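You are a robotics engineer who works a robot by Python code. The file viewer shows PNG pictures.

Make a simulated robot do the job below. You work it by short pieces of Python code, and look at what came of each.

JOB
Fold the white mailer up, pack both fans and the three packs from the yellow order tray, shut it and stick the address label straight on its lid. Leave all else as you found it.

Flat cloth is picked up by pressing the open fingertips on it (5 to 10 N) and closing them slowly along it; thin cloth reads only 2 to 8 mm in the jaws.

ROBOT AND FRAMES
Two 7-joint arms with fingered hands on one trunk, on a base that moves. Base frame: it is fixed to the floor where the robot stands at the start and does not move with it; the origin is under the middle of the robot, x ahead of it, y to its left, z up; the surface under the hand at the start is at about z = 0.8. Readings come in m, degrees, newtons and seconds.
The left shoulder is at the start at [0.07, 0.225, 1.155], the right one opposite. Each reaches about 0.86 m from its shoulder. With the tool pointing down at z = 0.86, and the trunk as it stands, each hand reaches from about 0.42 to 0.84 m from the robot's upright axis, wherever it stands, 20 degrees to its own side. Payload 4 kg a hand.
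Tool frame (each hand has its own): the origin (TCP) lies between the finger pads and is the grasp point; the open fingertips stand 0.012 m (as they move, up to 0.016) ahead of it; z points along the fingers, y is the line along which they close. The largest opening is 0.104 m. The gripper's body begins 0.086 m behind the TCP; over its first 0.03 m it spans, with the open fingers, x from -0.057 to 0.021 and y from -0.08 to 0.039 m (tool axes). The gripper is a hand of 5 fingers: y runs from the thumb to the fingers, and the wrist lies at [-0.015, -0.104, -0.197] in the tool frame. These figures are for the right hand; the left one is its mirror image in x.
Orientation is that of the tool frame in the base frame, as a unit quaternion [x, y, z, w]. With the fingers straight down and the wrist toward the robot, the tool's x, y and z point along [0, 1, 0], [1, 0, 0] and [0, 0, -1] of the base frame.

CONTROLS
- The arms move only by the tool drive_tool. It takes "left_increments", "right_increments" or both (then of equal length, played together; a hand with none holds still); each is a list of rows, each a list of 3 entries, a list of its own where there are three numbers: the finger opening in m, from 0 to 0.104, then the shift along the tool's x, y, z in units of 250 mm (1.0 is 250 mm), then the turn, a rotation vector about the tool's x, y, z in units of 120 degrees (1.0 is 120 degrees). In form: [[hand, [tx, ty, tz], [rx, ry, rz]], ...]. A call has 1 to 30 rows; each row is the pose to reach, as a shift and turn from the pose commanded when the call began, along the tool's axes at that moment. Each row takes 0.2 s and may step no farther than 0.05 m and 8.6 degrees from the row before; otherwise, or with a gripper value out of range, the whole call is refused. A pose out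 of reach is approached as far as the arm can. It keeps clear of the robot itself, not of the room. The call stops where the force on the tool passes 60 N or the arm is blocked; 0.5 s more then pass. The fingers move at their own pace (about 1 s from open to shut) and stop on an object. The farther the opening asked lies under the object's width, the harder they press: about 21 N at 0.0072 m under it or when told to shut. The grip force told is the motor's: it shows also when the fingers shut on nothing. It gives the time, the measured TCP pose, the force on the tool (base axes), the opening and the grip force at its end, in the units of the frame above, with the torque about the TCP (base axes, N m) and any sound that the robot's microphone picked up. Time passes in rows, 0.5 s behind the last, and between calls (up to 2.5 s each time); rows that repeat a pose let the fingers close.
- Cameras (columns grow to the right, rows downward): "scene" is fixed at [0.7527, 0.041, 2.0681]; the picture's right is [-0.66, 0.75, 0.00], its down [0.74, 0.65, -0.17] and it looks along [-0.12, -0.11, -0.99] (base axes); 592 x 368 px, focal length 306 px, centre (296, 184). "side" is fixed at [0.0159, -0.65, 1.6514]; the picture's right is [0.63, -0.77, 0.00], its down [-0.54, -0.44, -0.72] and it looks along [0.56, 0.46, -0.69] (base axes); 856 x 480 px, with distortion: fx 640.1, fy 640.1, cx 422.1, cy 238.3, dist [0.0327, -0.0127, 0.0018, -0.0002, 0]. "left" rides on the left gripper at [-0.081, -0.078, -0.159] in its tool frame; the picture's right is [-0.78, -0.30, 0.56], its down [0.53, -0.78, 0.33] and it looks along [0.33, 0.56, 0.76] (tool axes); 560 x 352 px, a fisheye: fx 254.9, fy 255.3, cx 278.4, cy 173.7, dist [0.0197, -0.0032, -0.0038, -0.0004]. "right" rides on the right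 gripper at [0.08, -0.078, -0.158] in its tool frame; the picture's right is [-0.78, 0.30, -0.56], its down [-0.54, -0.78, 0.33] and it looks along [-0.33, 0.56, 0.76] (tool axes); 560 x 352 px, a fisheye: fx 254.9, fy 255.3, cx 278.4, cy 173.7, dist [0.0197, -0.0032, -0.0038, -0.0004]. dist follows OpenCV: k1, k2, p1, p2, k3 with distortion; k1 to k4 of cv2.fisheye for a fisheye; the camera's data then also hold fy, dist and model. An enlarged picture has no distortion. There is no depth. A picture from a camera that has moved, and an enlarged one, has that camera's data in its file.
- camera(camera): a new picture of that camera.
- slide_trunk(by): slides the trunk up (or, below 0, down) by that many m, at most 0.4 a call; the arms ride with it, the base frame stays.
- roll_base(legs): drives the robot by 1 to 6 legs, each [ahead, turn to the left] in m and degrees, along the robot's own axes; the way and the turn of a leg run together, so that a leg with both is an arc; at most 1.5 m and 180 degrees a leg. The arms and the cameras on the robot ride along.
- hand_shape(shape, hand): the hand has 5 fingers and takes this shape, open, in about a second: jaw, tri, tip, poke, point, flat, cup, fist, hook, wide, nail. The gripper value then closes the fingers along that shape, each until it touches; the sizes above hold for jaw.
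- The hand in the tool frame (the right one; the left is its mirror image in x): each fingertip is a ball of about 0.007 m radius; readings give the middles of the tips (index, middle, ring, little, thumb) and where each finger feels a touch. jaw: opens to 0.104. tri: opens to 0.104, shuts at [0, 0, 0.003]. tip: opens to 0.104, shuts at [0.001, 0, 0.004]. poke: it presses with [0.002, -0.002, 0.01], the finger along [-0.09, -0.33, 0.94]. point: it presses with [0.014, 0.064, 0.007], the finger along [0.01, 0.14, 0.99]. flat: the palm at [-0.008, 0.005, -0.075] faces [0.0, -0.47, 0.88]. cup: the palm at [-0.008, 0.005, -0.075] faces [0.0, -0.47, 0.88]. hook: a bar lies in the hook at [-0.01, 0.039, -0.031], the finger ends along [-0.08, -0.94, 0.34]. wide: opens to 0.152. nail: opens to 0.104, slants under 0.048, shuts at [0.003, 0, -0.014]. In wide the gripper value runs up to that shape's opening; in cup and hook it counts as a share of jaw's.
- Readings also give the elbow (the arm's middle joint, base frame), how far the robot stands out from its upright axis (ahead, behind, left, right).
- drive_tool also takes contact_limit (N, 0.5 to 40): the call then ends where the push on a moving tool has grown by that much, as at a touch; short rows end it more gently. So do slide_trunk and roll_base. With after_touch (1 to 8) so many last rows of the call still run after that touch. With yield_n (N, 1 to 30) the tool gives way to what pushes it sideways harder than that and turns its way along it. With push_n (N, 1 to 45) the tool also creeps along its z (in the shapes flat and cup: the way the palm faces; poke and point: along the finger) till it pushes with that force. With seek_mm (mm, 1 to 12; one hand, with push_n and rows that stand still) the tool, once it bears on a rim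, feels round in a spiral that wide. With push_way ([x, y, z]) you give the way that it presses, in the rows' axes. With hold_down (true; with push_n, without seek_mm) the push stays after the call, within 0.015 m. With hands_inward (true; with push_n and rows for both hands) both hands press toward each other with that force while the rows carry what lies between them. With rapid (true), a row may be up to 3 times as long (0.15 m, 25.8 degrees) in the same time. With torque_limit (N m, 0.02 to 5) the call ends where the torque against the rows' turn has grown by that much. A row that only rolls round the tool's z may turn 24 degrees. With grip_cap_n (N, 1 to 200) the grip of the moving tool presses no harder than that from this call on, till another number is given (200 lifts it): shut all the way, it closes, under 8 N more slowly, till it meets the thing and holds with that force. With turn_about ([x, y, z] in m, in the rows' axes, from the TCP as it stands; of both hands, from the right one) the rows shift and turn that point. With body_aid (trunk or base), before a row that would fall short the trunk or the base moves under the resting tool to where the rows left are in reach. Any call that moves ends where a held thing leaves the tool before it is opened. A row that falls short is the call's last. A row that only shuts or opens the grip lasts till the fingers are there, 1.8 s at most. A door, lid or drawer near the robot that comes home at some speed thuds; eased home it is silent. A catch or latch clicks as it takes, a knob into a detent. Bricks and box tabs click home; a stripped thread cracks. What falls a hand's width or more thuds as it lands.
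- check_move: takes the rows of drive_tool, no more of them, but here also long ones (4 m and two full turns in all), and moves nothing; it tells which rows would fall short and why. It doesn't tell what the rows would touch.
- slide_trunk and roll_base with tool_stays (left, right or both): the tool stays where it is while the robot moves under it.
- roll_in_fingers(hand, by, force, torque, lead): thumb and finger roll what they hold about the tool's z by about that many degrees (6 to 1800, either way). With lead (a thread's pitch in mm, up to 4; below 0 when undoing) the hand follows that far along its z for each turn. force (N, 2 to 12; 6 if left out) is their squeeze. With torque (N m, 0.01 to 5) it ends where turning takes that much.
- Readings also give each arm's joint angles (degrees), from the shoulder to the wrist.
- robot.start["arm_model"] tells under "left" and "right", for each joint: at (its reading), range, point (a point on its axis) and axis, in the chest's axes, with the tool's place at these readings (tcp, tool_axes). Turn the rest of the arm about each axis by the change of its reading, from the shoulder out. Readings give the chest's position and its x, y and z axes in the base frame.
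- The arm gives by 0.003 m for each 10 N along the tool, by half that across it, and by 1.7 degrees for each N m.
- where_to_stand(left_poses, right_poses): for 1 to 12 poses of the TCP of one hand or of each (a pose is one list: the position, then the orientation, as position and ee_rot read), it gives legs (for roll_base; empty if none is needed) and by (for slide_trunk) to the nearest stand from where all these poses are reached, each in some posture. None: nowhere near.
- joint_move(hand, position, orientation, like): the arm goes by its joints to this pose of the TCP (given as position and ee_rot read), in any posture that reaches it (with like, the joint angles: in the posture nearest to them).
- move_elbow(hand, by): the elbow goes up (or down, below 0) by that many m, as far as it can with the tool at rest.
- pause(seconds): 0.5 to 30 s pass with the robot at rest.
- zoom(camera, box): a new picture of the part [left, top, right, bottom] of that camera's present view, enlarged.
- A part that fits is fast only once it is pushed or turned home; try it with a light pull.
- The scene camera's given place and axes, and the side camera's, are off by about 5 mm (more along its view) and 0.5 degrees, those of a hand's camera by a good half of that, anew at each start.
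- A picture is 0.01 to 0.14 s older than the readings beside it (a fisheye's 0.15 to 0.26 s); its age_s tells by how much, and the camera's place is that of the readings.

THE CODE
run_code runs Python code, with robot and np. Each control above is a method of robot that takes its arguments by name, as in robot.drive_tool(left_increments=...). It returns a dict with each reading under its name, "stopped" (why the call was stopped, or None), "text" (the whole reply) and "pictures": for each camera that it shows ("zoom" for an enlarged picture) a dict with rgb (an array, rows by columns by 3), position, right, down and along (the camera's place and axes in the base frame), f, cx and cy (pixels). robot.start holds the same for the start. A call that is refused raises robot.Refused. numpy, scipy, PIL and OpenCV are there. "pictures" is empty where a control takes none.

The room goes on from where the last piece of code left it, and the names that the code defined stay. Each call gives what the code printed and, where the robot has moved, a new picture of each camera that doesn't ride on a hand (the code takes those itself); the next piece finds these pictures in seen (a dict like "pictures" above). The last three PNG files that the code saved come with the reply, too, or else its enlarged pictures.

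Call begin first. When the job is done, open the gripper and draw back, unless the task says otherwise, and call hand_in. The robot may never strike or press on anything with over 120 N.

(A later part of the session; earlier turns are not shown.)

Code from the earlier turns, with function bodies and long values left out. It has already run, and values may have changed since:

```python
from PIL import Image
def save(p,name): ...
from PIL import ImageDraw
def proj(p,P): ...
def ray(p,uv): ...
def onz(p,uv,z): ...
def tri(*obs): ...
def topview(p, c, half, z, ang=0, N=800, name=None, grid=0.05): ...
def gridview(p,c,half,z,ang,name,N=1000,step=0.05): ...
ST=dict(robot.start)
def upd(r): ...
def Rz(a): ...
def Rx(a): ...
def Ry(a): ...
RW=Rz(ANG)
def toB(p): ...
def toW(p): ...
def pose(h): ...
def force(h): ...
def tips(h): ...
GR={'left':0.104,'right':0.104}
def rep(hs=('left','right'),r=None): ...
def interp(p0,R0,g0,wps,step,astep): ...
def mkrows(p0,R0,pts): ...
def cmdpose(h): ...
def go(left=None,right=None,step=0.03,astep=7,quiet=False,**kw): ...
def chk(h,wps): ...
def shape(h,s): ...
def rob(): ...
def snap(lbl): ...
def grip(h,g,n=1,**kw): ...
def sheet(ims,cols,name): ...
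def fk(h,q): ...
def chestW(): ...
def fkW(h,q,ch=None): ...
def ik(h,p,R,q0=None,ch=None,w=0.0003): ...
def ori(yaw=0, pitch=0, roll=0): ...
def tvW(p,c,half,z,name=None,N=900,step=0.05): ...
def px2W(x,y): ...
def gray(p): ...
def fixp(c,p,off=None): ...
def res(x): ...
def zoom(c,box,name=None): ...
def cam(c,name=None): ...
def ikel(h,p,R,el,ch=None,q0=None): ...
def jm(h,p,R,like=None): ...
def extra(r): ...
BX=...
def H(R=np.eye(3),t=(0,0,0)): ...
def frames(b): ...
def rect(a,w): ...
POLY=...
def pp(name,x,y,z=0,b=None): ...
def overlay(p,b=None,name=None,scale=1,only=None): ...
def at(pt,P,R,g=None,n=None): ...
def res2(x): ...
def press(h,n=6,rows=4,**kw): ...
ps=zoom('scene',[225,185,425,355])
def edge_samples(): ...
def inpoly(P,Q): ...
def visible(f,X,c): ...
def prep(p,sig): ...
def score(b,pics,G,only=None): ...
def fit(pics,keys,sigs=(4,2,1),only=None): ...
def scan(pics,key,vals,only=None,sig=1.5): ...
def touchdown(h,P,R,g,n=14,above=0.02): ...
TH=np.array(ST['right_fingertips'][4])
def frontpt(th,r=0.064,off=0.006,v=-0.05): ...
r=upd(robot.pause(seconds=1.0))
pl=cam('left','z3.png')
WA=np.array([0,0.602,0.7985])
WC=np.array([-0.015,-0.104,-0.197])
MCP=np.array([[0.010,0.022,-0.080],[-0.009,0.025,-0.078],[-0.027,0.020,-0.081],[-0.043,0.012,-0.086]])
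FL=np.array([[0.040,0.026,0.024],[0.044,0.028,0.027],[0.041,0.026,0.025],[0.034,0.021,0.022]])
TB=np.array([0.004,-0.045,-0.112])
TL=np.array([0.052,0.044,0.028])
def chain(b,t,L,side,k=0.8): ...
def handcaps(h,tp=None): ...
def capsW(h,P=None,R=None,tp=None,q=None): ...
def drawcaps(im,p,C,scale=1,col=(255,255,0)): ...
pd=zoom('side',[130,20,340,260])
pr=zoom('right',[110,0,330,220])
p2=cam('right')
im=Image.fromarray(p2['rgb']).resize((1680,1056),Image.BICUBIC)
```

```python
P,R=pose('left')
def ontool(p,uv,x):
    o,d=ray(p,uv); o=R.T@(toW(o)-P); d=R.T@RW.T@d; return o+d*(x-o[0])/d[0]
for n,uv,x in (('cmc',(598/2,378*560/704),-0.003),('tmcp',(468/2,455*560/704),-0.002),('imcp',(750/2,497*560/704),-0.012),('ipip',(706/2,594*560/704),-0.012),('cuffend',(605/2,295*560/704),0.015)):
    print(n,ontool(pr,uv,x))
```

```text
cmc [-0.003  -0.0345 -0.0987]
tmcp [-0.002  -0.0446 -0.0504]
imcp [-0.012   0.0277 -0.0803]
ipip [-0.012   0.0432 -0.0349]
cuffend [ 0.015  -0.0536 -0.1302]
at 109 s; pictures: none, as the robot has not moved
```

```python
MCP=np.array([[0.012,0.027,-0.080],[-0.009,0.029,-0.078],[-0.028,0.023,-0.081],[-0.045,0.014,-0.088]])
FL=np.array([[0.047,0.026,0.019],[0.049,0.028,0.020],[0.046,0.026,0.019],[0.040,0.022,0.018]])
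TB=np.array([0.003,-0.034,-0.099]); TL=np.array([0.050,0.032,0.025])
def boxdist(X,lo,hi): 
    d=np.maximum(np.array(lo)-X,X-np.array(hi)); return np.linalg.norm(np.maximum(d,0),axis=1)+np.minimum(d.max(1),0)
def polydist(P,Q):
    P=np.array(P); A=P; B=np.roll(P,-1,0); E=B-A
    t=np.clip(((Q[:,None]-A[None])*E[None]).sum(2)/(E*E).sum(1)[None],0,1)
    d=np.linalg.norm(Q[:,None]-(A[None]+t[...,None]*E[None]),axis=2).min(1); d[inpoly(P,Q)]=0; return d
bA,bB,bC=toW([0.7283,-0.015,0.7996]),toW([0.8864,-0.0271,1.0575]),toW([0.8297,-0.4528,1.0673])
e1=(bB-bA)/np.linalg.norm(bB-bA); e2=bC-bB; e2-=e1*(e2@e1); L2=np.linalg.norm(e2); e2/=L2
TBOARD=H(np.array([e1,e2,np.cross(e1,e2)]).T,bA); PBOARD=[(0,0),(np.linalg.norm(bB-bA),0),(np.linalg.norm(bB-bA),L2),(0,L2)]
OBS={'table':((-0.121,-2,-0.04),(0.6,2,0)),'stand':((0.05,0.32,0),(0.21,0.47,0.36)),'saddle':((0.26,0.232,0),(0.39,0.275,0.045))}
def cpts(C):
    X=[];r=[];n=[]
    for nm,a,b,rr in C:
        k=max(2,int(np.linalg.norm(b-a)/0.007)+1); X.append(np.linspace(a,b,k)); r+=[rr]*k; n+=[nm]*k
    return np.concatenate(X),np.array(r),n
def clear(C,b=None,f=None,thr=0.012,other=None,skip=()):
    X,r,n=cpts(C); f=f or frames(b or BX); out={}
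    def add(k,d):
        if k in skip: return
        d=d-r
        for nm in set(n):
            m=d[[x==nm for x in n]].min()
            if m<thr: out[nm+'-'+k]=int(round(m*1000))
    for k,T in list(f.items())+[('board',TBOARD)]:
        L=(X-T[:3,3])@T[:3,:3]; add(k,np.hypot(polydist(PBOARD if k=='board' else POLY[k],L[:,:2]),np.maximum(np.abs(L[:,2]+0.0015)-0.0015,0)))
    for k,(lo,hi) in OBS.items(): add(k,boxdist(X,lo,hi))
    if other is not None:
        Y,r2,_=cpts(other); add('other',(np.linalg.norm(X[:,None]-Y[None],axis=2)-r2[None]).min(1))
    return dict(sorted(out.items(),key=lambda kv:kv[1]))
def jawtips(g): 
    y=g/2+0.007; return np.array([[0.006,y,0.004],[-0.011,y,0.004],[-0.028,y,0],[-0.043,y,-0.015],[0,-y,0.002]])
TP={'point':np.array([[0.014,0.063,-0.001],[-0.01,-0.007,-0.055],[-0.025,-0.011,-0.057],[-0.037,-0.011,-0.062],[0.018,0.035,-0.028]]),
'flat':np.array([[0.012,0.095,-0.022],[-0.012,0.099,-0.012],[-0.032,0.088,-0.015],[-0.056,0.068,-0.029],[0.041,0.057,-0.048]]),
'poke':np.array([[0.002,0.003,0.005],[-0.01,-0.004,-0.043],[-0.025,-0.007,-0.049],[-0.038,-0.008,-0.056],[0.011,0.0,-0.039]]),
'hook':np.array([[0.008,0.037,-0.014],[-0.01,0.04,-0.008],[-0.028,0.034,-0.015],[-0.047,0.026,-0.028],[0.049,0.049,-0.042]])}
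def tiptips(g):
    y=g/2+0.007; return np.array([[0.001,y,0.003],[-0.009,-0.002,-0.048],[-0.025,-0.008,-0.055],[-0.036,-0.009,-0.062],[0.0,-y,0.002]])
def plan(h,wp,tp,b=None,q0=None,**kw):
    q,e,ea=ik(h,wp[0],wp[1],q0); c=clear(capsW(h,wp[0],wp[1],tp,q),b,**kw)
    print(h,np.array(wp[0]).round(3),'q',q.round(0),('ERR',e,ea) if e>0.002 or ea>1 else '',c); return q
print(clear(capsW('left')),clear(capsW('right')))
go(right=[((-0.17,-0.07,0.09),ori(10,45),None),((-0.2,-0.25,0.17),ori(40,20),0.104)],step=0.02)
press('left',7,4)
p,R=pose('left'); 
go(left=[(p+[-0.07,0,0],Rz(-1.4)@R,None)],step=0.004,push_n=7)
BX['x']-=0.07; BX['yaw']=0
def look(keys,box=(160,60,460,290),sbox=(225,185,425,355),hands=(),sigs=(4,2,1)):
    global pd,ps,PICS
    pd=zoom('side',box); ps=zoom('scene',sbox); PICS=[pd,ps]+[cam(h) for h in hands]
    if keys: fit(PICS,keys,sigs)
    overlay(pd,name='z1.png')
look(['x','y','yaw','F'])
```

```text
{'th-floor': 0, 'f0-floor': 1, 'f1-floor': 1, 'th-table': 3, 'f0-table': 4, 'f1-table': 4, 'f2-floor': 5, 'f2-table': 8} {}
  > left_still pressing with: 15 | left_touch: [[-0.0094, 0.0331, 0.0123], [0.0084, 0.0325, 0.0124], -, -, [-0.0039, -0.0363, 0.0117]]
right p [-0.1998 -0.248   0.1684] z [ 0.26  0.23 -0.94] y [0.72 0.61 0.34] F [0.2 0.1 0.3] w 0.0985 gf 0.2 q [-9.4, 99.4, -37.6, 137.9, -46.1, -13.7, 113.3]
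 press left_mean force: [-0.58, -1.44, 9.04] | left_still pressing with: 7 | left_touch: [[-0.0098, 0.0358, 0.0123], [0.0068, 0.0305, 0.0118], -, -, [-0.0044, -0.0376, 0.0118]] | right_mean force: [0.25, 0.05, -0.26] None
left p [-0.0159  0.0415  0.0165] z [ 0.  0. -1.] y [ 0.17 -0.98 -0.  ] F [ 0.7 -2.6  7.5] w 0.051 gf 0.0 q [42.1, 23.4, -57.5, 73.7, 73.8, -58.3, -49.4]
  > left_touch: [[-0.0088, 0.0335, 0.0124], [0.0065, 0.0309, 0.0113], -, -, [-0.0037, -0.0368, 0.012]]
left p [-0.0827  0.044   0.0148] z [ 0.01 -0.   -1.  ] y [ 0.15 -0.99  0.  ] F [ 5.2 -0.2  7.4] w 0.0503 gf 0.1 q [35.3, 30.4, -58.7, 90.4, 68.1, -56.9, -40.9]
{'x': -0.0383, 'y': 0.0072, 'yaw': 0.8, 'F': 76.6} 436
at 118 s; pictures: scene, side, z1.png
```

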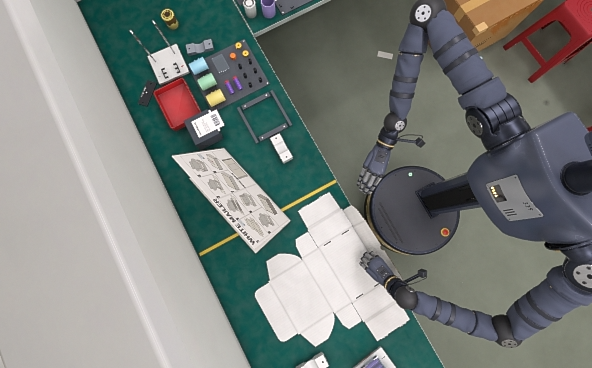

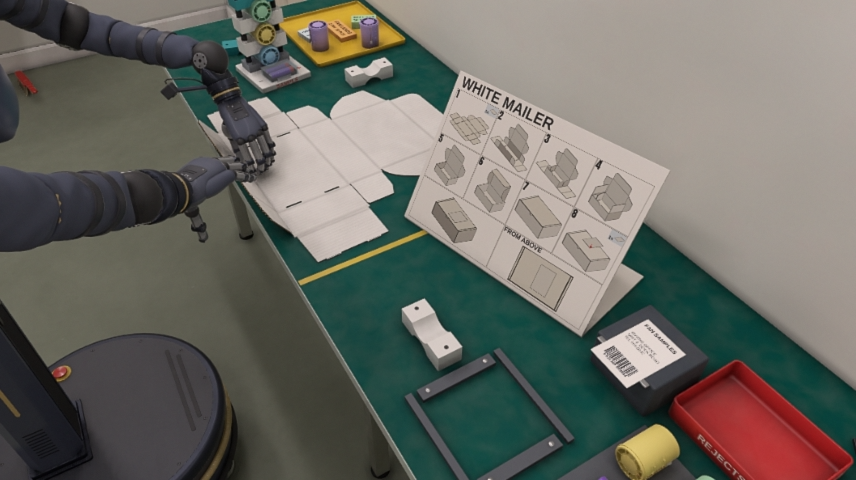

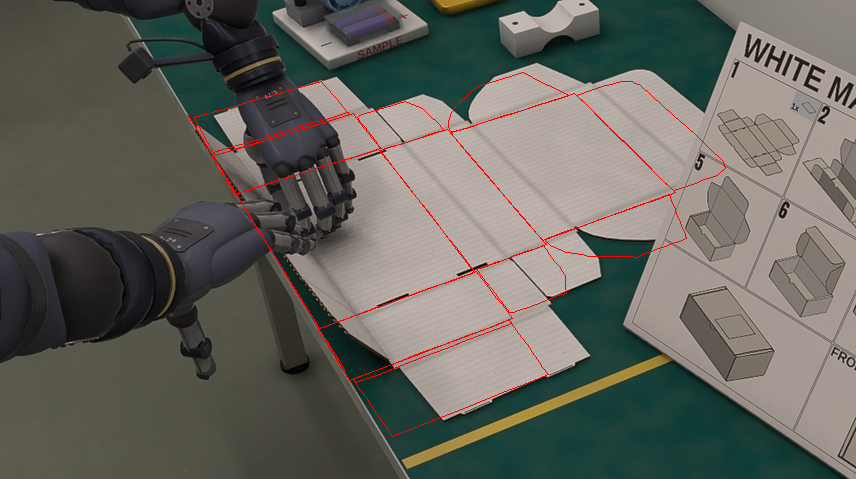

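```python
p,R=pose('left'); go(left=[(p+[0.01,0,0.02],R,None),((0.03,0.12,0.13),ori(-70),None)],step=0.015)
BX.update(x=-0.012,y=0.004,yaw=1.4,F=60)
look(['x','y','yaw','F'],hands=('left',))
```

```text
left p [0.0284 0.1199 0.1294] z [-0.    0.01 -1.  ] y [ 0.34 -0.94 -0.01] F [-0.6  0.3 -0.8] w 0.0496 gf 0.1 q [49.3, 32.8, -50.1, 81.5, 76.7, -68.1, -38.3]
{'x': -0.0073, 'y': 0.0075, 'yaw': 4.0, 'F': 56.5} 1264
at 121 s; pictures: scene, side, z1.png
```

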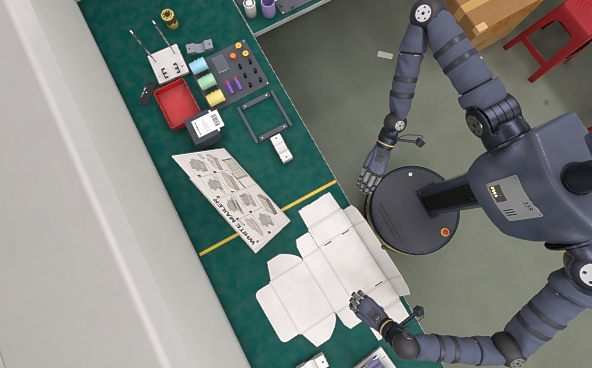

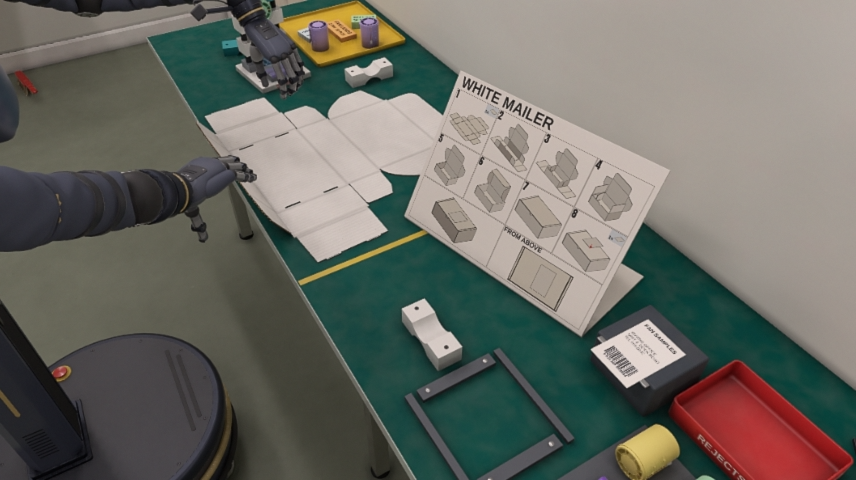

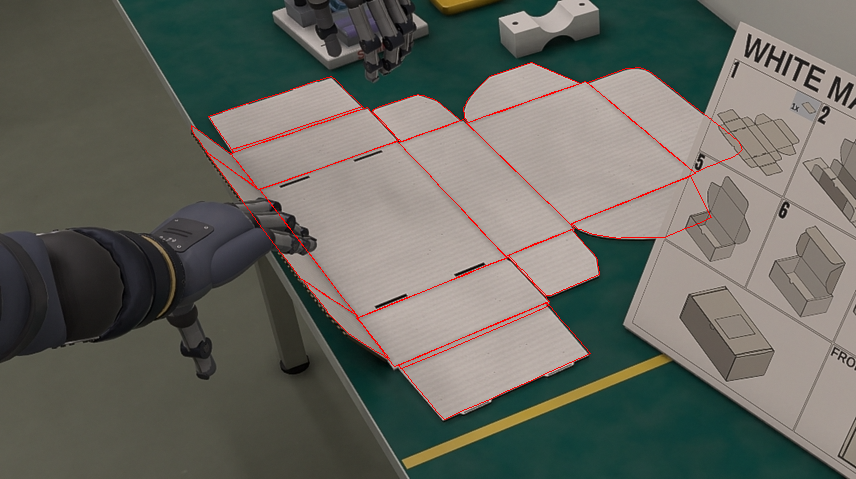

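```python
r=upd(robot.roll_base(legs=[[-0.05,0]])); print(rob())
R=ori(BX['yaw'],90-BX['F']); P=pp('F',0.055,0.03,-0.0015)
q=plan('right',(P-R[:,2]*0.06,R),jawtips(0.04)); q=plan('right',(P,R),jawtips(0.04),q0=q); q=plan('right',(P+[-0.055,0,0],R),jawtips(0.04),q0=q)
go(right=[(P-R[:,2]*0.06,R,0.04)],step=0.02)
go(right=[(P,R,0.04)],step=0.01)
r=grip('right',0.0,6,grip_cap_n=10); print(extra(r)); rep('right')
c=np.array([BX['x'],BX['y'],0]); dR=Rz(-0.5-BX['yaw']); c2=np.array([-0.060,0.0,0])
go(right=[(c2+dR@(P-c)+[0,0,0.002],dR@R,0.0)],step=0.006)
BX.update(x=-0.06,y=0,yaw=-0.5)
look(['x','y','yaw','F'],hands=('left',))
```

```text
(array([-0.6059, -0.0046]), 0.0)
right [-0.151 -0.033  0.098] q [  6.  21. -59. 117. -46. -66.  67.]  {}
right [-0.118 -0.03   0.048] q [  8.  19. -59. 105. -48. -59.  74.]  {}
right [-0.173 -0.03   0.048] q [  2.  21. -61. 110. -54. -62.  76.]  {'f1-F': 4, 'f0-F': 7, 'f2-F': 9}
right p [-0.1532 -0.033   0.0987] z [ 0.55  0.03 -0.83] y [0.83 0.06 0.55] F [-0.3  0.5  0.6] w 0.0396 gf 0.0 q [-5.9, 12.0, -46.1, 117.3, -49.0, -55.2, 55.1]
right p [-0.1174 -0.0306  0.0484] z [ 0.55  0.04 -0.83] y [0.83 0.06 0.56] F [-0.8  0.3 -0.2] w 0.0396 gf 0.1 q [-0.4, 12.5, -47.2, 104.4, -51.6, -49.9, 66.0]
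left_mean force: [0.0, -0.04, 0.07] | right_mean force: [0.15, -0.03, 0.2] | right_touch: [[0.006, -0.0031, 0.0043], [-0.0108, -0.003, 0.0043], [-0.0276, -0.0033, 0.0012], [-0.043, -0.0029, -0.0108], [0.0004, -0.0061, 0.0026]]
right p [-0.1177 -0.0304  0.0487] z [ 0.56  0.04 -0.83] y [0.83 0.06 0.56] F [ 0.2  0.1 -0.3] w 0.0001 gf 9.3 q [-0.4, 12.6, -47.2, 104.4, -51.6, -49.9, 65.9]
  > right_touch: [[0.0064, -0.0034, 0.0043], [-0.0109, -0.0027, 0.0043], [-0.0272, -0.0026, -0.0003], [-0.0437, -0.004, -0.0121], [-0.0006, -0.0058, 0.0033]]
right p [-0.1736 -0.0282  0.0504] z [ 0.55 -0.   -0.84] y [ 0.84 -0.    0.55] F [-0.1 -0.3 -1. ] w 0.0001 gf 9.9 q [-8.3, 11.6, -49.7, 109.4, -60.8, -55.7, 68.9]
{'x': -0.0599, 'y': 0.0024, 'yaw': 0.4, 'F': 52.3} 1252
at 133 s; pictures: scene, side, z1.png
```

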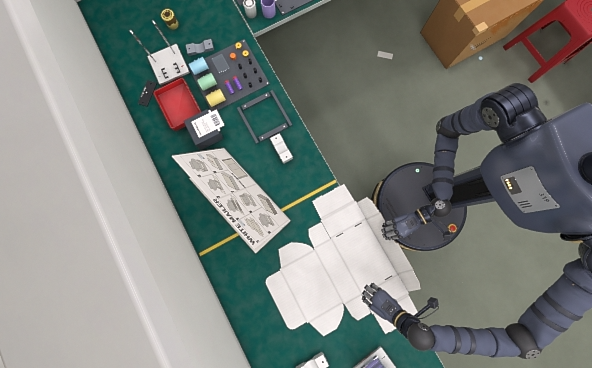

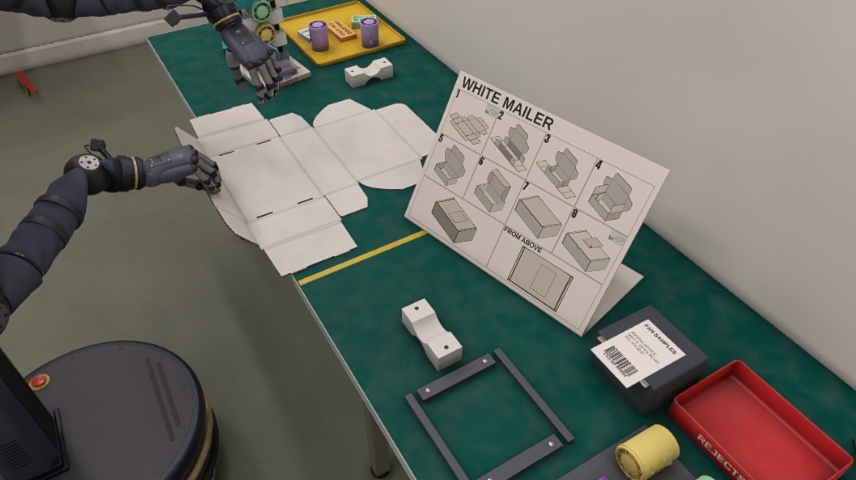

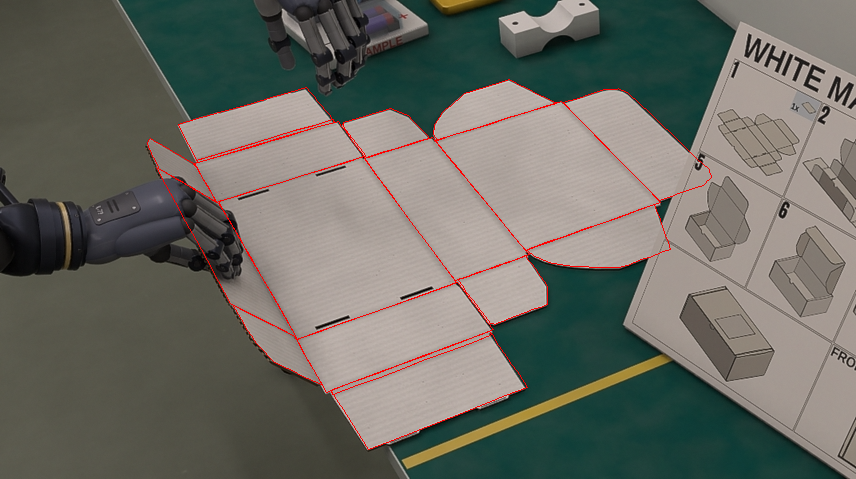

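```python
def framesC(phi):
    f0=frames(BX); f=frames({**BX,'B':phi}); M=f0['B']@np.linalg.inv(f['B']); return {k:M@T for k,T in f.items()},M
P0,R0=pose('right')
def rightC(phi,k=0.75):
    M=framesC(phi)[1]; return (M[:3,:3]@P0+M[:3,3], Rz(BX['yaw'])@Ry(phi*k)@Rz(-BX['yaw'])@R0, 0.0)
for yaw,roll in((-90,0),(-90,-18),(-105,-15),(-90,18)):
    R=ori(yaw,0,roll); wp=(np.array([0.052,0.05,0.015]),R); print(yaw,roll,R[:,2].round(2))
    for phi in(55,70):
        w_=rightC(phi); Cr=capsW('right',w_[0],w_[1],jawtips(0),ik('right',w_[0],w_[1])[0])
        plan('left',wp,tiptips(0.05),f=framesC(phi)[0],other=Cr,thr=0.03,skip=('B','table','L'))
for phi in (30,55,70): plan('right',rightC(phi),jawtips(0),f=framesC(phi)[0],skip=('F',))
```

```text
-90 0 [ 0.  0. -1.]
left [0.052 0.05  0.015] q [ 65.  -2. -73.   7. 109. -64. -97.] ('ERR', np.float64(0.0074), np.float64(2.2)) {'cam-eFl': 0, 'cam-F': 2, 'fore-eFl': 3, 'fore-F': 13, 'f0-floor': 24, 'th-floor': 25}
left [0.052 0.05  0.015] q [ 65.  -2. -73.   7. 109. -64. -97.] ('ERR', np.float64(0.0074), np.float64(2.2)) {'fore-eFl': -30, 'cam-eFl': -14, 'fore-F': -10, 'cam-F': -10, 'cam-Sl': 2, 'cam-floor': 4, 'cuff-eFl': 22, 'f0-floor': 24, 'th-floor': 25, 'cuff-F': 26}
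-90 -18 [-0.31 -0.   -0.95]
left [0.052 0.05  0.015] q [ 65.  -2. -64.   7. 100. -71. -87.] ('ERR', np.float64(0.0346), np.float64(10.8)) {'fore-eFl': 10, 'fore-F': 20, 'f0-floor': 23, 'th-floor': 24}
left [0.052 0.05  0.015] q [ 65.  -2. -64.   7. 100. -71. -87.] ('ERR', np.float64(0.0346), np.float64(10.8)) {'fore-eFl': -23, 'fore-F': -4, 'cam-eFl': 1, 'cam-F': 3, 'f0-floor': 23, 'th-floor': 24}
-105 -15 [-0.25  0.07 -0.97]
left [0.052 0.05  0.015] q [ 67.  -3. -76.   7. 107. -75. -99.] ('ERR', np.float64(0.041), np.float64(12.8)) {'f0-floor': 16, 'fore-eFl': 16, 'fore-F': 18}
left [0.052 0.05  0.015] q [ 67.  -3. -76.   7. 107. -75. -99.] ('ERR', np.float64(0.041), np.float64(12.8)) {'fore-eFl': -16, 'fore-F': -12, 'cam-eFl': 14, 'f0-floor': 16, 'cam-F': 17}
-90 18 [ 0.31  0.   -0.95]
left [0.052 0.05  0.015] q [ 50.  12. -53.  47.  78. -53. -84.]  {'fore-eFl': -33, 'cam-eFl': -16, 'cam-F': -11, 'cam-Sl': -11, 'cam-floor': -8, 'fore-F': 4, 'cuff-eFl': 16, 'cuff-F': 22, 'f0-floor': 24, 'th-floor': 25}
left [0.052 0.05  0.015] q [ 50.  12. -53.  47.  78. -53. -84.]  {'fore-eFl': -44, 'cuff-eFl': -33, 'fore-F': -15, 'cuff-F': -14, 'cam-eFl': -7, 'cam-F': -2, 'cam-Sl': -2, 'cam-floor': 0, 'palm-floor': 10, 'fore-Sl': 13, 'cuff-floor': 14, 'cuff-Sl': 14, 'f0-floor': 15, 'th-floor': 17, 'fore-floor': 24, 'th-Sl': 28, 'fore-Al': 29}
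right [-0.124 -0.028  0.142] q [ 12.   2. -40. 118. -21. -88.  36.]  {}
right [-0.051 -0.027  0.19 ] q [  33.   -9.  -26.   97.   -7. -105.   25.]  {}
right [-0.    -0.027  0.203] q [  48.  -13.  -18.   74.   -2. -106.   21.]  {}
at 133 s; pictures: none, as the robot has not moved
```

```python
r=upd(robot.roll_base(legs=[[0.08,0]],tool_stays='right')); print(extra(r),r['stopped'],rob()); rep()
P0,R0=pose('right')
for v,yaw,roll in((0.07,-90,-10),(0.07,-90,-18),(0.07,-100,-15)):
    R=ori(yaw,0,roll); wp=(np.array([0.055,v,0.015]),R); print(yaw,roll,R[:,2].round(2))
    for phi in(55,65):
        w_=rightC(phi); Cr=capsW('right',w_[0],w_[1],jawtips(0),ik('right',w_[0],w_[1])[0])
        plan('left',wp,tiptips(0.05),f=framesC(phi)[0],other=Cr,thr=0.025,skip=('B','table','L'))
for phi in (30,55,65): plan('right',rightC(phi),jawtips(0),f=framesC(phi)[0],skip=('F',))
```

```text
right_touch: [[0.0055, -0.0029, 0.0039], [-0.0106, -0.0027, 0.004], [-0.0272, -0.0028, -0.0001], [-0.0433, -0.0028, -0.0125], [0.0, -0.006, 0.0028]] None (array([-0.516 , -0.0074]), -0.1999999999999993)
left p [0.0594 0.12   0.1274] z [-0.01  0.01 -1.  ] y [ 0.34 -0.94 -0.01] F [ 0.8  0.2 -0.1] w 0.0496 gf 0.1 q [49.3, 32.8, -50.2, 81.6, 76.6, -68.0, -38.3]
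right p [-0.1715 -0.0291  0.0505] z [ 0.55 -0.   -0.84] y [ 0.84 -0.    0.55] F [-0.4 -0.1 -0.2] w 0.0001 gf 9.8 q [-18.4, 14.7, -54.7, 115.0, -71.8, -58.7, 74.3]
-90 -10 [-0.17 -0.   -0.98]
left [0.055 0.07  0.015] q [ 53.  11. -51.  39.  84. -76. -76.]  {'fore-eFl': 8, 'th-eBl': 18}
left [0.055 0.07  0.015] q [ 53.  11. -51.  39.  84. -76. -76.]  {'fore-eFl': -13, 'cam-eFl': -1, 'cam-F': 14, 'th-eBl': 18}
-90 -18 [-0.31 -0.   -0.95]
left [0.055 0.07  0.015] q [ 62.  -1. -52.   7.  88. -81. -88.]  {'th-eBl': 18, 'fore-eFl': 24}
left [0.055 0.07  0.015] q [ 62.  -1. -52.   7.  88. -81. -88.]  {'fore-eFl': 0, 'th-eBl': 18, 'cam-eFl': 19, 'fore-F': 25}
-100 -15 [-0.25  0.04 -0.97]
left [0.055 0.07  0.015] q [ 63.  -2. -58.   7.  91. -83. -96.] ('ERR', np.float64(0.004), np.float64(1.3)) {'th-eBl': 18, 'f0-floor': 21}
left [0.055 0.07  0.015] q [ 63.  -2. -58.   7.  91. -83. -96.] ('ERR', np.float64(0.004), np.float64(1.3)) {'fore-eFl': 3, 'th-eBl': 18, 'fore-F': 20, 'f0-floor': 21}
right [-0.122 -0.029  0.141] q [  0.   2. -46. 129. -31. -91.  36.]  {}
right [-0.05  -0.028  0.189] q [  22.  -12.  -28.  114.  -15. -112.   21.]  {}
right [-0.017 -0.028  0.198] q [  27.  -20.  -18.  102.  -19. -112.   12.] ('ERR', np.float64(0.0044), np.float64(1.6)) {}
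at 135 s; pictures: scene, side
```

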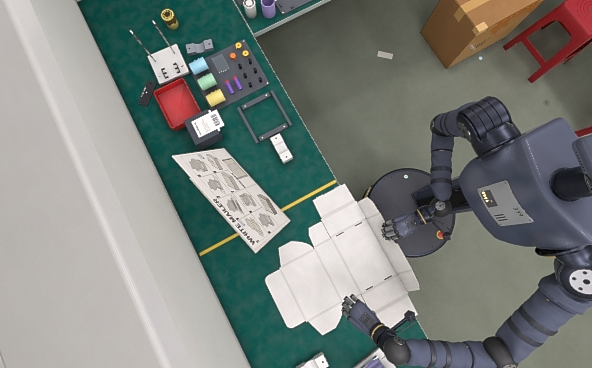

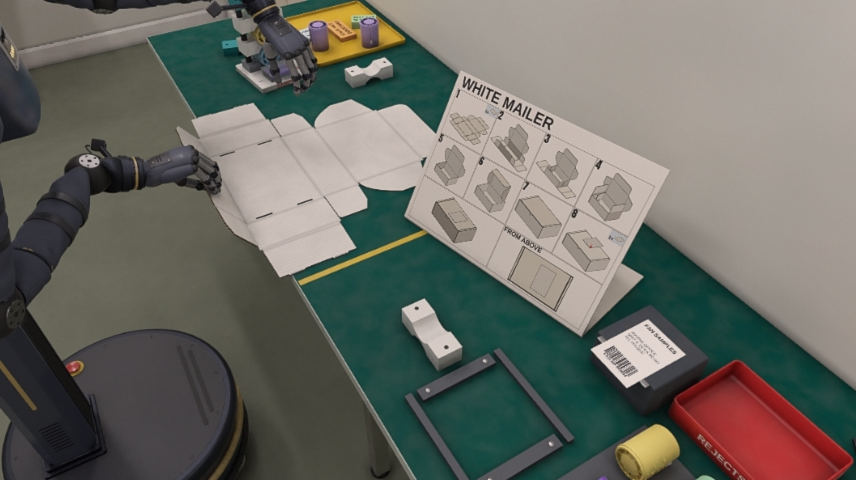

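```python
def press(h,n=6,rows=4,vertical=True,**kw):
    if vertical:
        w=pose(h)[1].T@np.array([0,0,-1.])
        if w[2]<0.995: kw['push_way']=[float(x) for x in w]
    r=upd(robot.drive_tool(**{h+'_increments':[[GR[h],[0,0,0],[0,0,0]]]*rows},push_n=n,hold_down=True,**kw)); print(' press',extra(r),r['stopped']); rep(h); return r
shape('left','tri')
R=ori(-90,0,-11)
go(left=[((0.052,0.07,0.07),R,0.05)])
touchdown('left',(0.050,0.07,0.017),R,0.05,18); print(tips('left'))
go(right=[rightC(p,0.65) for p in(10,20,30)],step=0.008)
r=upd(robot.pause(seconds=1.0)); print(extra(r))
pd=zoom('side',(130,30,460,290),'z1.png'); cam('left','z2.png')
```

```text
> right_touch: [[0.006, -0.0027, 0.004], [-0.0113, -0.0027, 0.0043], [-0.0274, -0.0033, 0.0008], [-0.0428, -0.0033, -0.0125], [0.0002, -0.0063, 0.0028]]
left p [0.0514 0.0697 0.071 ] z [-0.2  -0.   -0.98] y [ 0. -1.  0.] F [0.5 0.5 0.8] w 0.0485 gf 0.0 q [54.7, 15.8, -53.4, 50.5, 87.0, -79.8, -66.0]
 press left_mean force: [-2.97, 1.22, 15.29] | left_still pressing with: 18 | left_touch: [-, [0.012, 0.0297, 0.0097], -, -, [0.0055, -0.0358, 0.011]] | right_mean force: [1.73, -0.08, -0.71] | right_touch: [[0.0061, -0.0027, 0.0043], [-0.0101, -0.003, 0.004], [-0.0266, -0.003, 0.0006], [-0.0424, -0.0037, -0.0121], [0.0001, -0.0062, 0.003]] None
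left p [0.0508 0.0696 0.0154] z [-0.18 -0.01 -0.98] y [-0.01 -1.    0.02] F [-5.   0.6 18.8] w 0.0492 gf 0.0 q [53.0, 10.9, -52.5, 37.8, 86.4, -76.0, -76.8]
[[0.0421 0.0375 0.0134]
 [0.0577 0.0397 0.0113]
 [0.0854 0.0769 0.0654]
 [0.0969 0.078  0.069 ]
 [0.0507 0.102  0.0116]]
  > left_still pressing with: 18 | left_touch: [-, [0.013, 0.0302, 0.0118], -, -, -] | right_touch: [[0.0063, -0.0035, 0.0039], [-0.0106, -0.0029, 0.0019], [-0.0273, -0.0029, -0.0014], [-0.0441, -0.0013, -0.0119], [0.0004, -0.0069, 0.0035]]
right p [-0.1204 -0.0283  0.14  ] z [ 0.24 -0.01 -0.97] y [ 0.97 -0.    0.24] F [-1.8  0.5 -1.1] w 0.0001 gf 10.2 q [3.4, 7.5, -50.2, 128.5, -30.5, -90.1, 42.3]
left_mean force: [-2.65, 4.94, 17.71] | left_still pressing with: 18 | left_touch: [-, [0.0125, 0.0303, 0.0124], -, -, -] | right_mean force: [-2.6, 0.78, -0.59] | right_touch: [[0.0066, -0.0037, 0.0034], [-0.0107, -0.0036, 0.0017], [-0.027, -0.0029, -0.0015], [-0.0435, -0.0012, -0.0118], [-0.0005, -0.0076, 0.0044]]
at 147 s; pictures: scene, side, z1.png, z2.png
```

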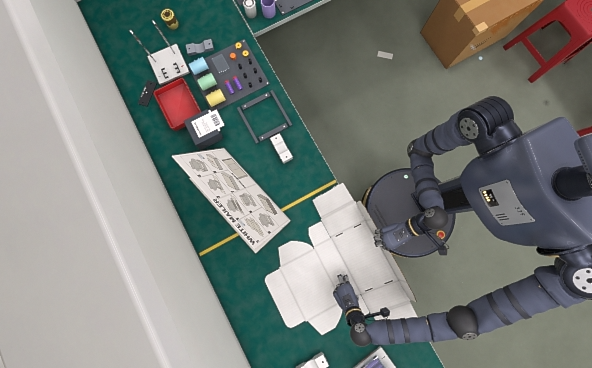

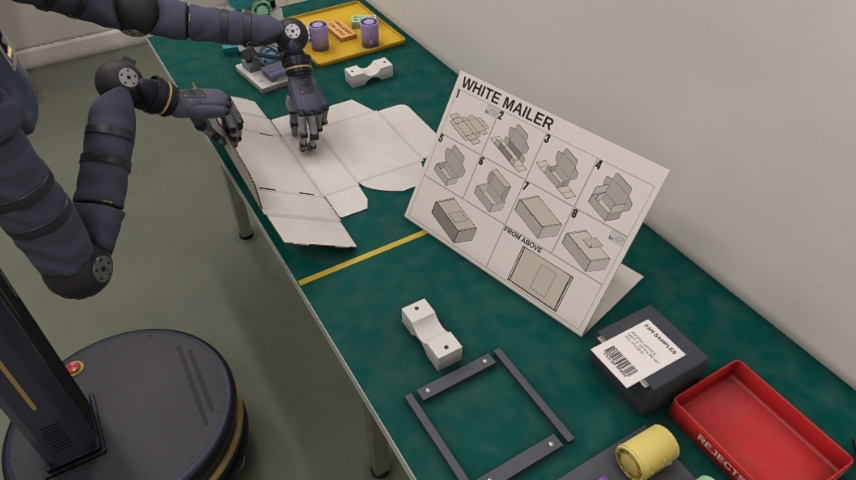

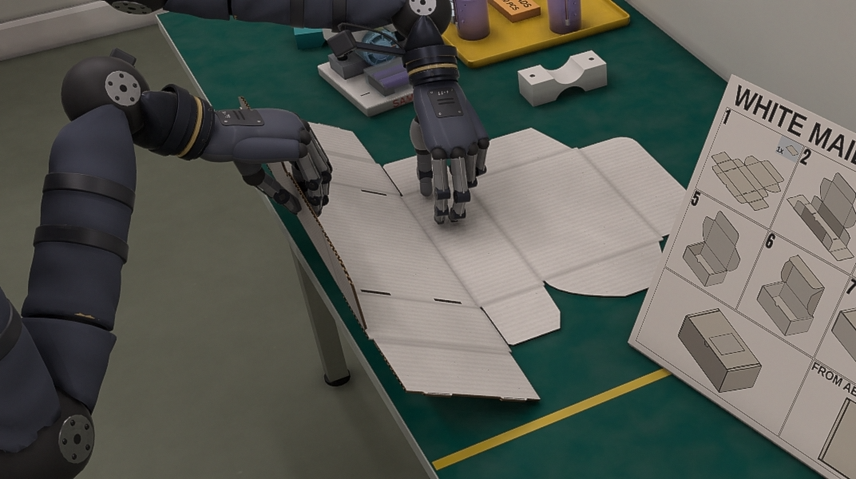

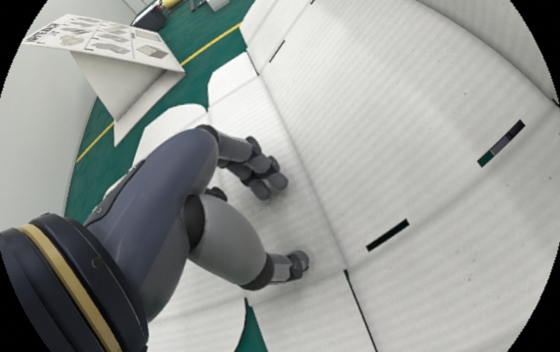

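```python
for phi in (50,58,64): print(phi,clear(capsW('left'),f=framesC(phi)[0],thr=0.03,skip=('B','table','L')))
go(right=[rightC(p,0.6) for p in(40,50,58)],step=0.008)
r=upd(robot.pause(seconds=1.5)); print(extra(r))
pd=zoom('side',(130,0,460,260),'z1.png'); cam('left','z2.png')
```

```text
50 {'f0-floor': 16, 'th-eBl': 16, 'fore-eFl': 21, 'th-floor': 22}
58 {'fore-eFl': 2, 'f0-floor': 16, 'cam-eFl': 16, 'th-eBl': 16, 'th-floor': 22, 'cam-F': 29}
64 {'fore-eFl': -10, 'cam-eFl': -2, 'f0-floor': 16, 'th-eBl': 16, 'cam-F': 17, 'th-floor': 22}
  > left_still pressing with: 18 | left_touch: [-, [0.0124, 0.031, 0.0117], -, -, -] | right_touch: [[0.0076, 0.0017, -0.0166], [-0.0105, -0.0039, 0.0012], [-0.028, -0.0038, -0.0015], [-0.0435, 0.0001, -0.0128], [-0.0011, -0.0087, 0.0046]]
right p [-0.0419 -0.0277  0.1939] z [-0.04 -0.   -1.  ] y [ 1.   -0.   -0.04] F [-4.1 -1.7  1.2] w 0.0001 gf 9.7 q [26.4, -1.1, -37.0, 115.1, -6.4, -108.9, 34.5]
left_mean force: [-0.19, 3.51, 17.27] | left_still pressing with: 18 | left_touch: [-, [0.0125, 0.0319, 0.0122], -, -, -] | right_mean force: [-4.33, -0.91, 2.4] | right_touch: [[0.0068, 0.0003, -0.0169], [-0.0114, -0.0047, 0.0005], [-0.0265, -0.0041, -0.0011], [-0.0441, -0.0002, -0.013], [-0.0014, -0.0088, 0.005]]
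at 152 s; pictures: scene, side, z1.png, z2.png
```

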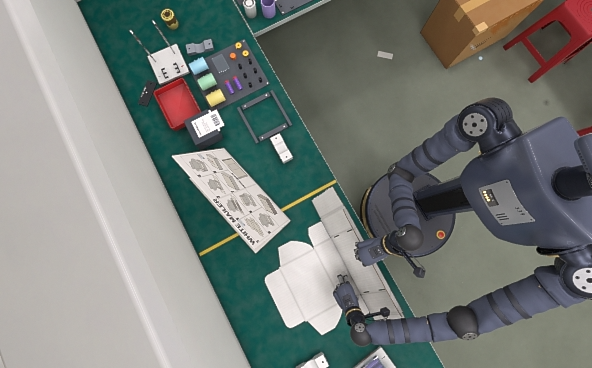

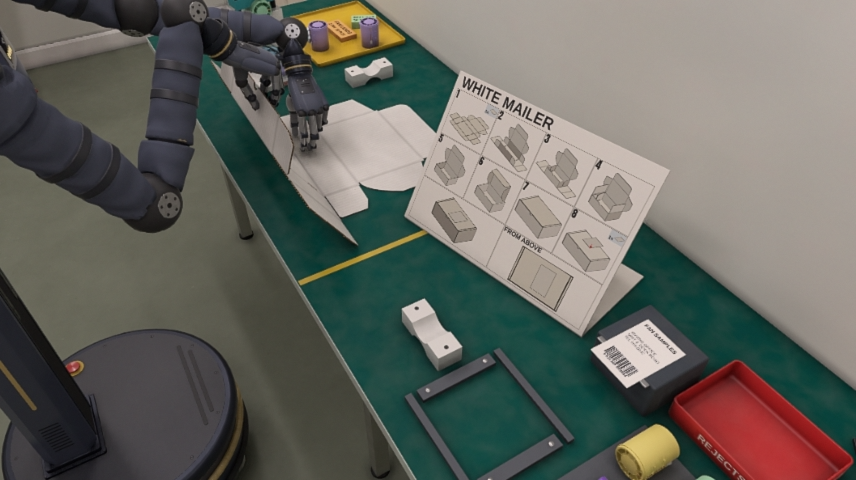

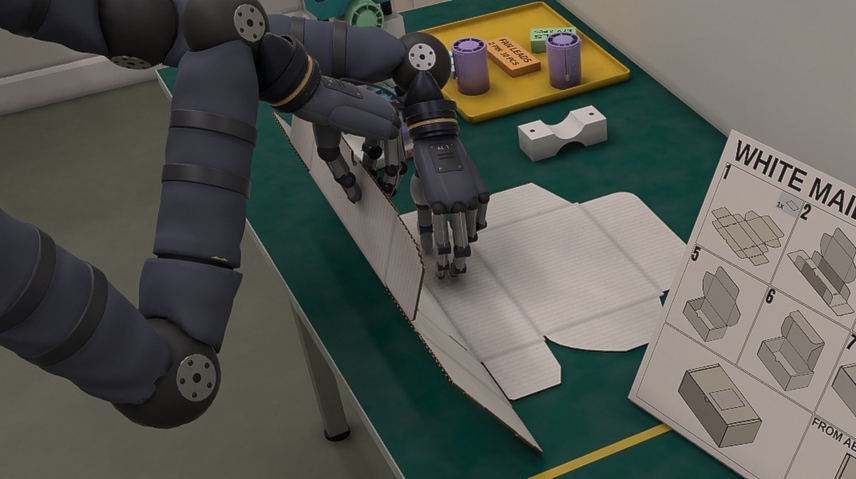

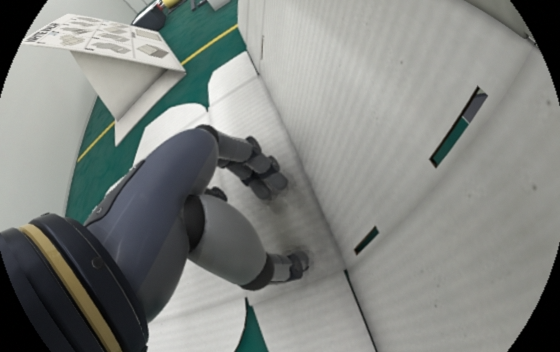

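```python
go(right=[rightC(p,0.6) for p in(48,38,28)],step=0.012)
p,R=pose('left'); go(left=[(p+[0.005,0,0.03],R,None),((0.06,0.1,0.15),ori(-80),None),((-0.02,0.2,0.26),ori(-60),None)],step=0.02)
go(right=[rightC(p,0.6) for p in(20,10)]+[(P0+[0,0,-0.002],R0,0.0)],step=0.01)
BX['B']=20
look(None,box=(130,20,470,290),hands=('left',))
scan(PICS,'B',np.arange(0,60,1.),only=['B','L','T','wl','wr','eBl','eBr']); fit(PICS,['x','y','yaw','F','B','L']); overlay(pd,name='z1.png')
```

```text
> left_still pressing with: 18 | left_touch: [-, [0.0119, 0.0326, 0.011], -, -, [0.0055, -0.036, 0.0116]] | right_touch: [[0.0066, -0.0035, 0.0032], [-0.0107, -0.0039, 0.0019], [-0.0266, -0.0044, -0.0004], [-0.0426, -0.0014, -0.0127], [-0.0005, -0.009, 0.0036]]
right p [-0.1242 -0.03    0.1353] z [ 0.28 -0.   -0.96] y [ 0.96 -0.    0.28] F [-3.2  3.5  1.7] w 0.0001 gf 9.4 q [5.6, 12.2, -55.5, 128.9, -31.9, -89.8, 49.3]
  > right_touch: [[0.0058, -0.0037, 0.0032], [-0.0093, -0.0035, 0.0025], [-0.0277, -0.0033, -0.0009], [-0.0433, -0.0038, -0.0134], [0.0003, -0.0055, 0.004]]
left p [-0.0173  0.1942  0.2592] z [-0.01  0.02 -1.  ] y [ 0.5  -0.87 -0.02] F [0.6 0.3 0.5] w 0.0501 gf 0.0 q [49.2, 52.3, -39.0, 109.6, 81.7, -78.2, -16.3]
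  > right_touch: [[0.0061, -0.0018, 0.004], [-0.0103, -0.0033, 0.0026], [-0.027, -0.0036, 0.0006], -, [-0.0003, -0.0056, 0.0029]]
right p [-0.1744 -0.0294  0.0483] z [ 0.55  0.   -0.83] y [0.83 0.   0.55] F [-2.3 -0.5  3.3] w 0.0001 gf 10.2 q [-6.1, 21.5, -67.9, 114.6, -66.3, -71.5, 80.5]
B 25.0 189 med 123
{'x': -0.0572, 'y': -0.0108, 'yaw': -4.0, 'F': 50.2, 'B': 25.0, 'L': 0.0} 1358
at 161 s; pictures: scene, side, z1.png
```

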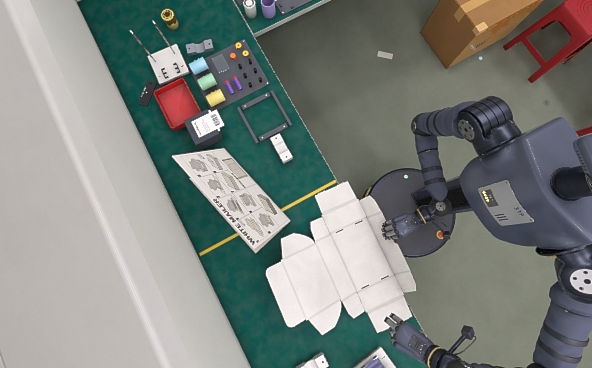

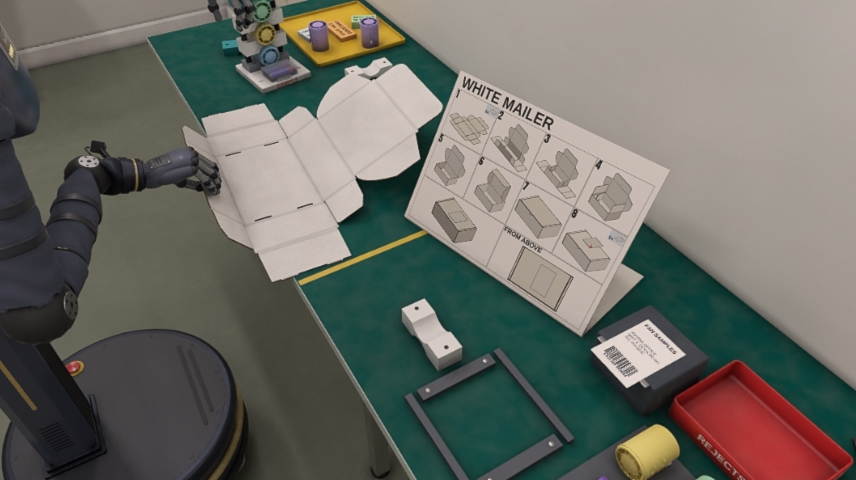

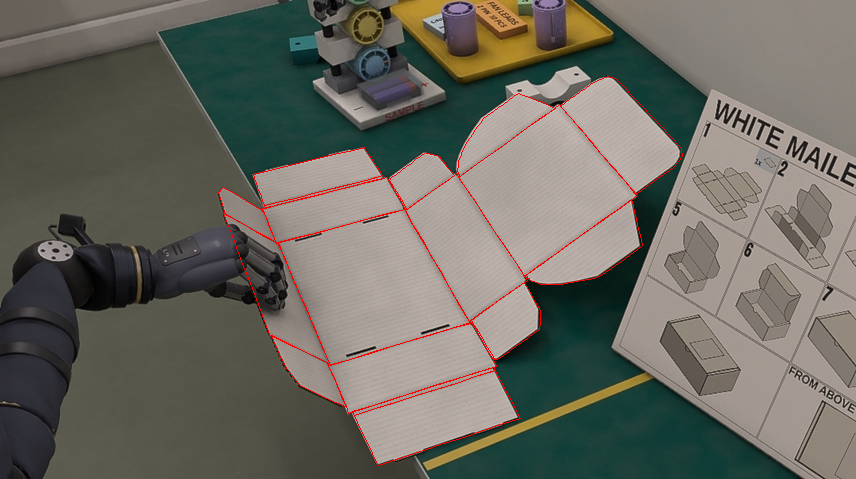

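```python
def carry(h,x,y,yaw,dz=0.0,step=0.005):
    P,R=cmdpose(h); c=np.array([BX['x'],BX['y'],0]); dR=Rz(yaw-BX['yaw'])
    r=go(**{h:[(np.array([x,y,dz])+dR@(P-c),dR@R,None)]},step=step,astep=2); BX.update(x=x,y=y,yaw=yaw); return r
carry('right',-0.060,0.004,1.0,dz=0.003)
look(['x','y','yaw','F','B'],box=(130,20,470,290),hands=('left',))
shape('left','jaw')
R=ori(-85,0,0); P=pp('floor',0.025,0.05,0.013)
plan('left',(P,R),jawtips(0.05),{**BX,'B':85},skip=('floor','table'),thr=0.03)
go(left=[(P+[0,0,0.08],R,0.05)])
touchdown('left',P,R,0.05,14)
P,R=pose('right'); go(right=[(None,None,0.05,4),(P-R[:,2]*0.06,R,0.05),((-0.17,-0.17,0.2),ori(20,15),0.05)],step=0.02)
look(['x','y','yaw','F','B'],box=(130,20,470,290),hands=('right',))
```

```text
> right_touch: [[0.0059, -0.0011, 0.005], [-0.01, -0.0034, 0.003], -, -, [-0.0007, -0.0047, 0.0037]]
right p [-0.1757 -0.0254  0.0509] z [ 0.55  0.05 -0.83] y [0.83 0.07 0.56] F [ 0.6 -0.4  0.1] w 0.0001 gf 10.1 q [-5.3, 24.1, -68.7, 116.3, -64.7, -67.8, 79.5]
{'x': -0.0596, 'y': -0.0076, 'yaw': -4.6, 'F': 53.2, 'B': 24.6} 1348
left [-0.031  0.04   0.016] q [ 38.  27. -57.  83.  72. -61. -49.]  {'f3-B': 3, 'f3-L': 6, 'palm-L': 6, 'f2-B': 16, 'palm-B': 17, 'f2-L': 22, 'cuff-wl': 29, 'cuff-L': 30}
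  > right_touch: [[0.0072, -0.0007, 0.0046], [-0.0093, -0.0039, 0.0024], -, -, [-0.0012, -0.0046, 0.0031]]
left p [-0.032   0.0386  0.0971] z [-0.  0. -1.] y [ 0.09 -1.   -0.  ] F [0.4 0.9 0.2] w 0.0498 gf 0.1 q [42.5, 29.2, -54.6, 93.1, 73.0, -68.5, -39.7]
 press left_mean force: [-0.67, 1.46, 12.29] | left_still pressing with: 14 | left_touch: [[-0.0096, 0.0341, 0.0118], [0.0089, 0.0304, 0.0104], -, -, [-0.0048, -0.0376, 0.0121]] | right_mean force: [1.41, -0.85, -2.61] | right_touch: [[0.0081, -0.0008, 0.0049], [-0.0097, -0.0041, 0.0038], [-0.0254, -0.0049, -0.0005], -, [-0.0017, -0.0053, 0.0025]] None
left p [-0.0307  0.0402  0.0144] z [-0. -0. -1.] y [ 0.09 -1.    0.  ] F [-1.8  1.4 13.2] w 0.051 gf 0.0 q [37.4, 26.0, -56.3, 82.4, 71.7, -61.0, -49.3]
  > left_still pressing with: 14 | left_touch: [[-0.0099, 0.035, 0.0122], [0.0077, 0.0302, 0.012], -, -, [-0.004, -0.0366, 0.0119]] | right hand out of reach, approached as far as the arm can: row 10 (row 10: the arm would meet the robot's body; short by 0.009 m and 1.0 degrees)
right p [-0.1969 -0.0683  0.1286] z [ 0.47  0.07 -0.88] y [0.87 0.14 0.47] F [-1.4 -0.9 -0.7] w 0.0489 gf 0.0 q [-5.3, 34.1, -66.4, 138.7, -49.5, -73.5, 63.7]
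{'x': -0.06, 'y': -0.0055, 'yaw': -4.7, 'F': 54.8, 'B': 25.0} 1213
at 175 s; pictures: scene, side, z1.png
```

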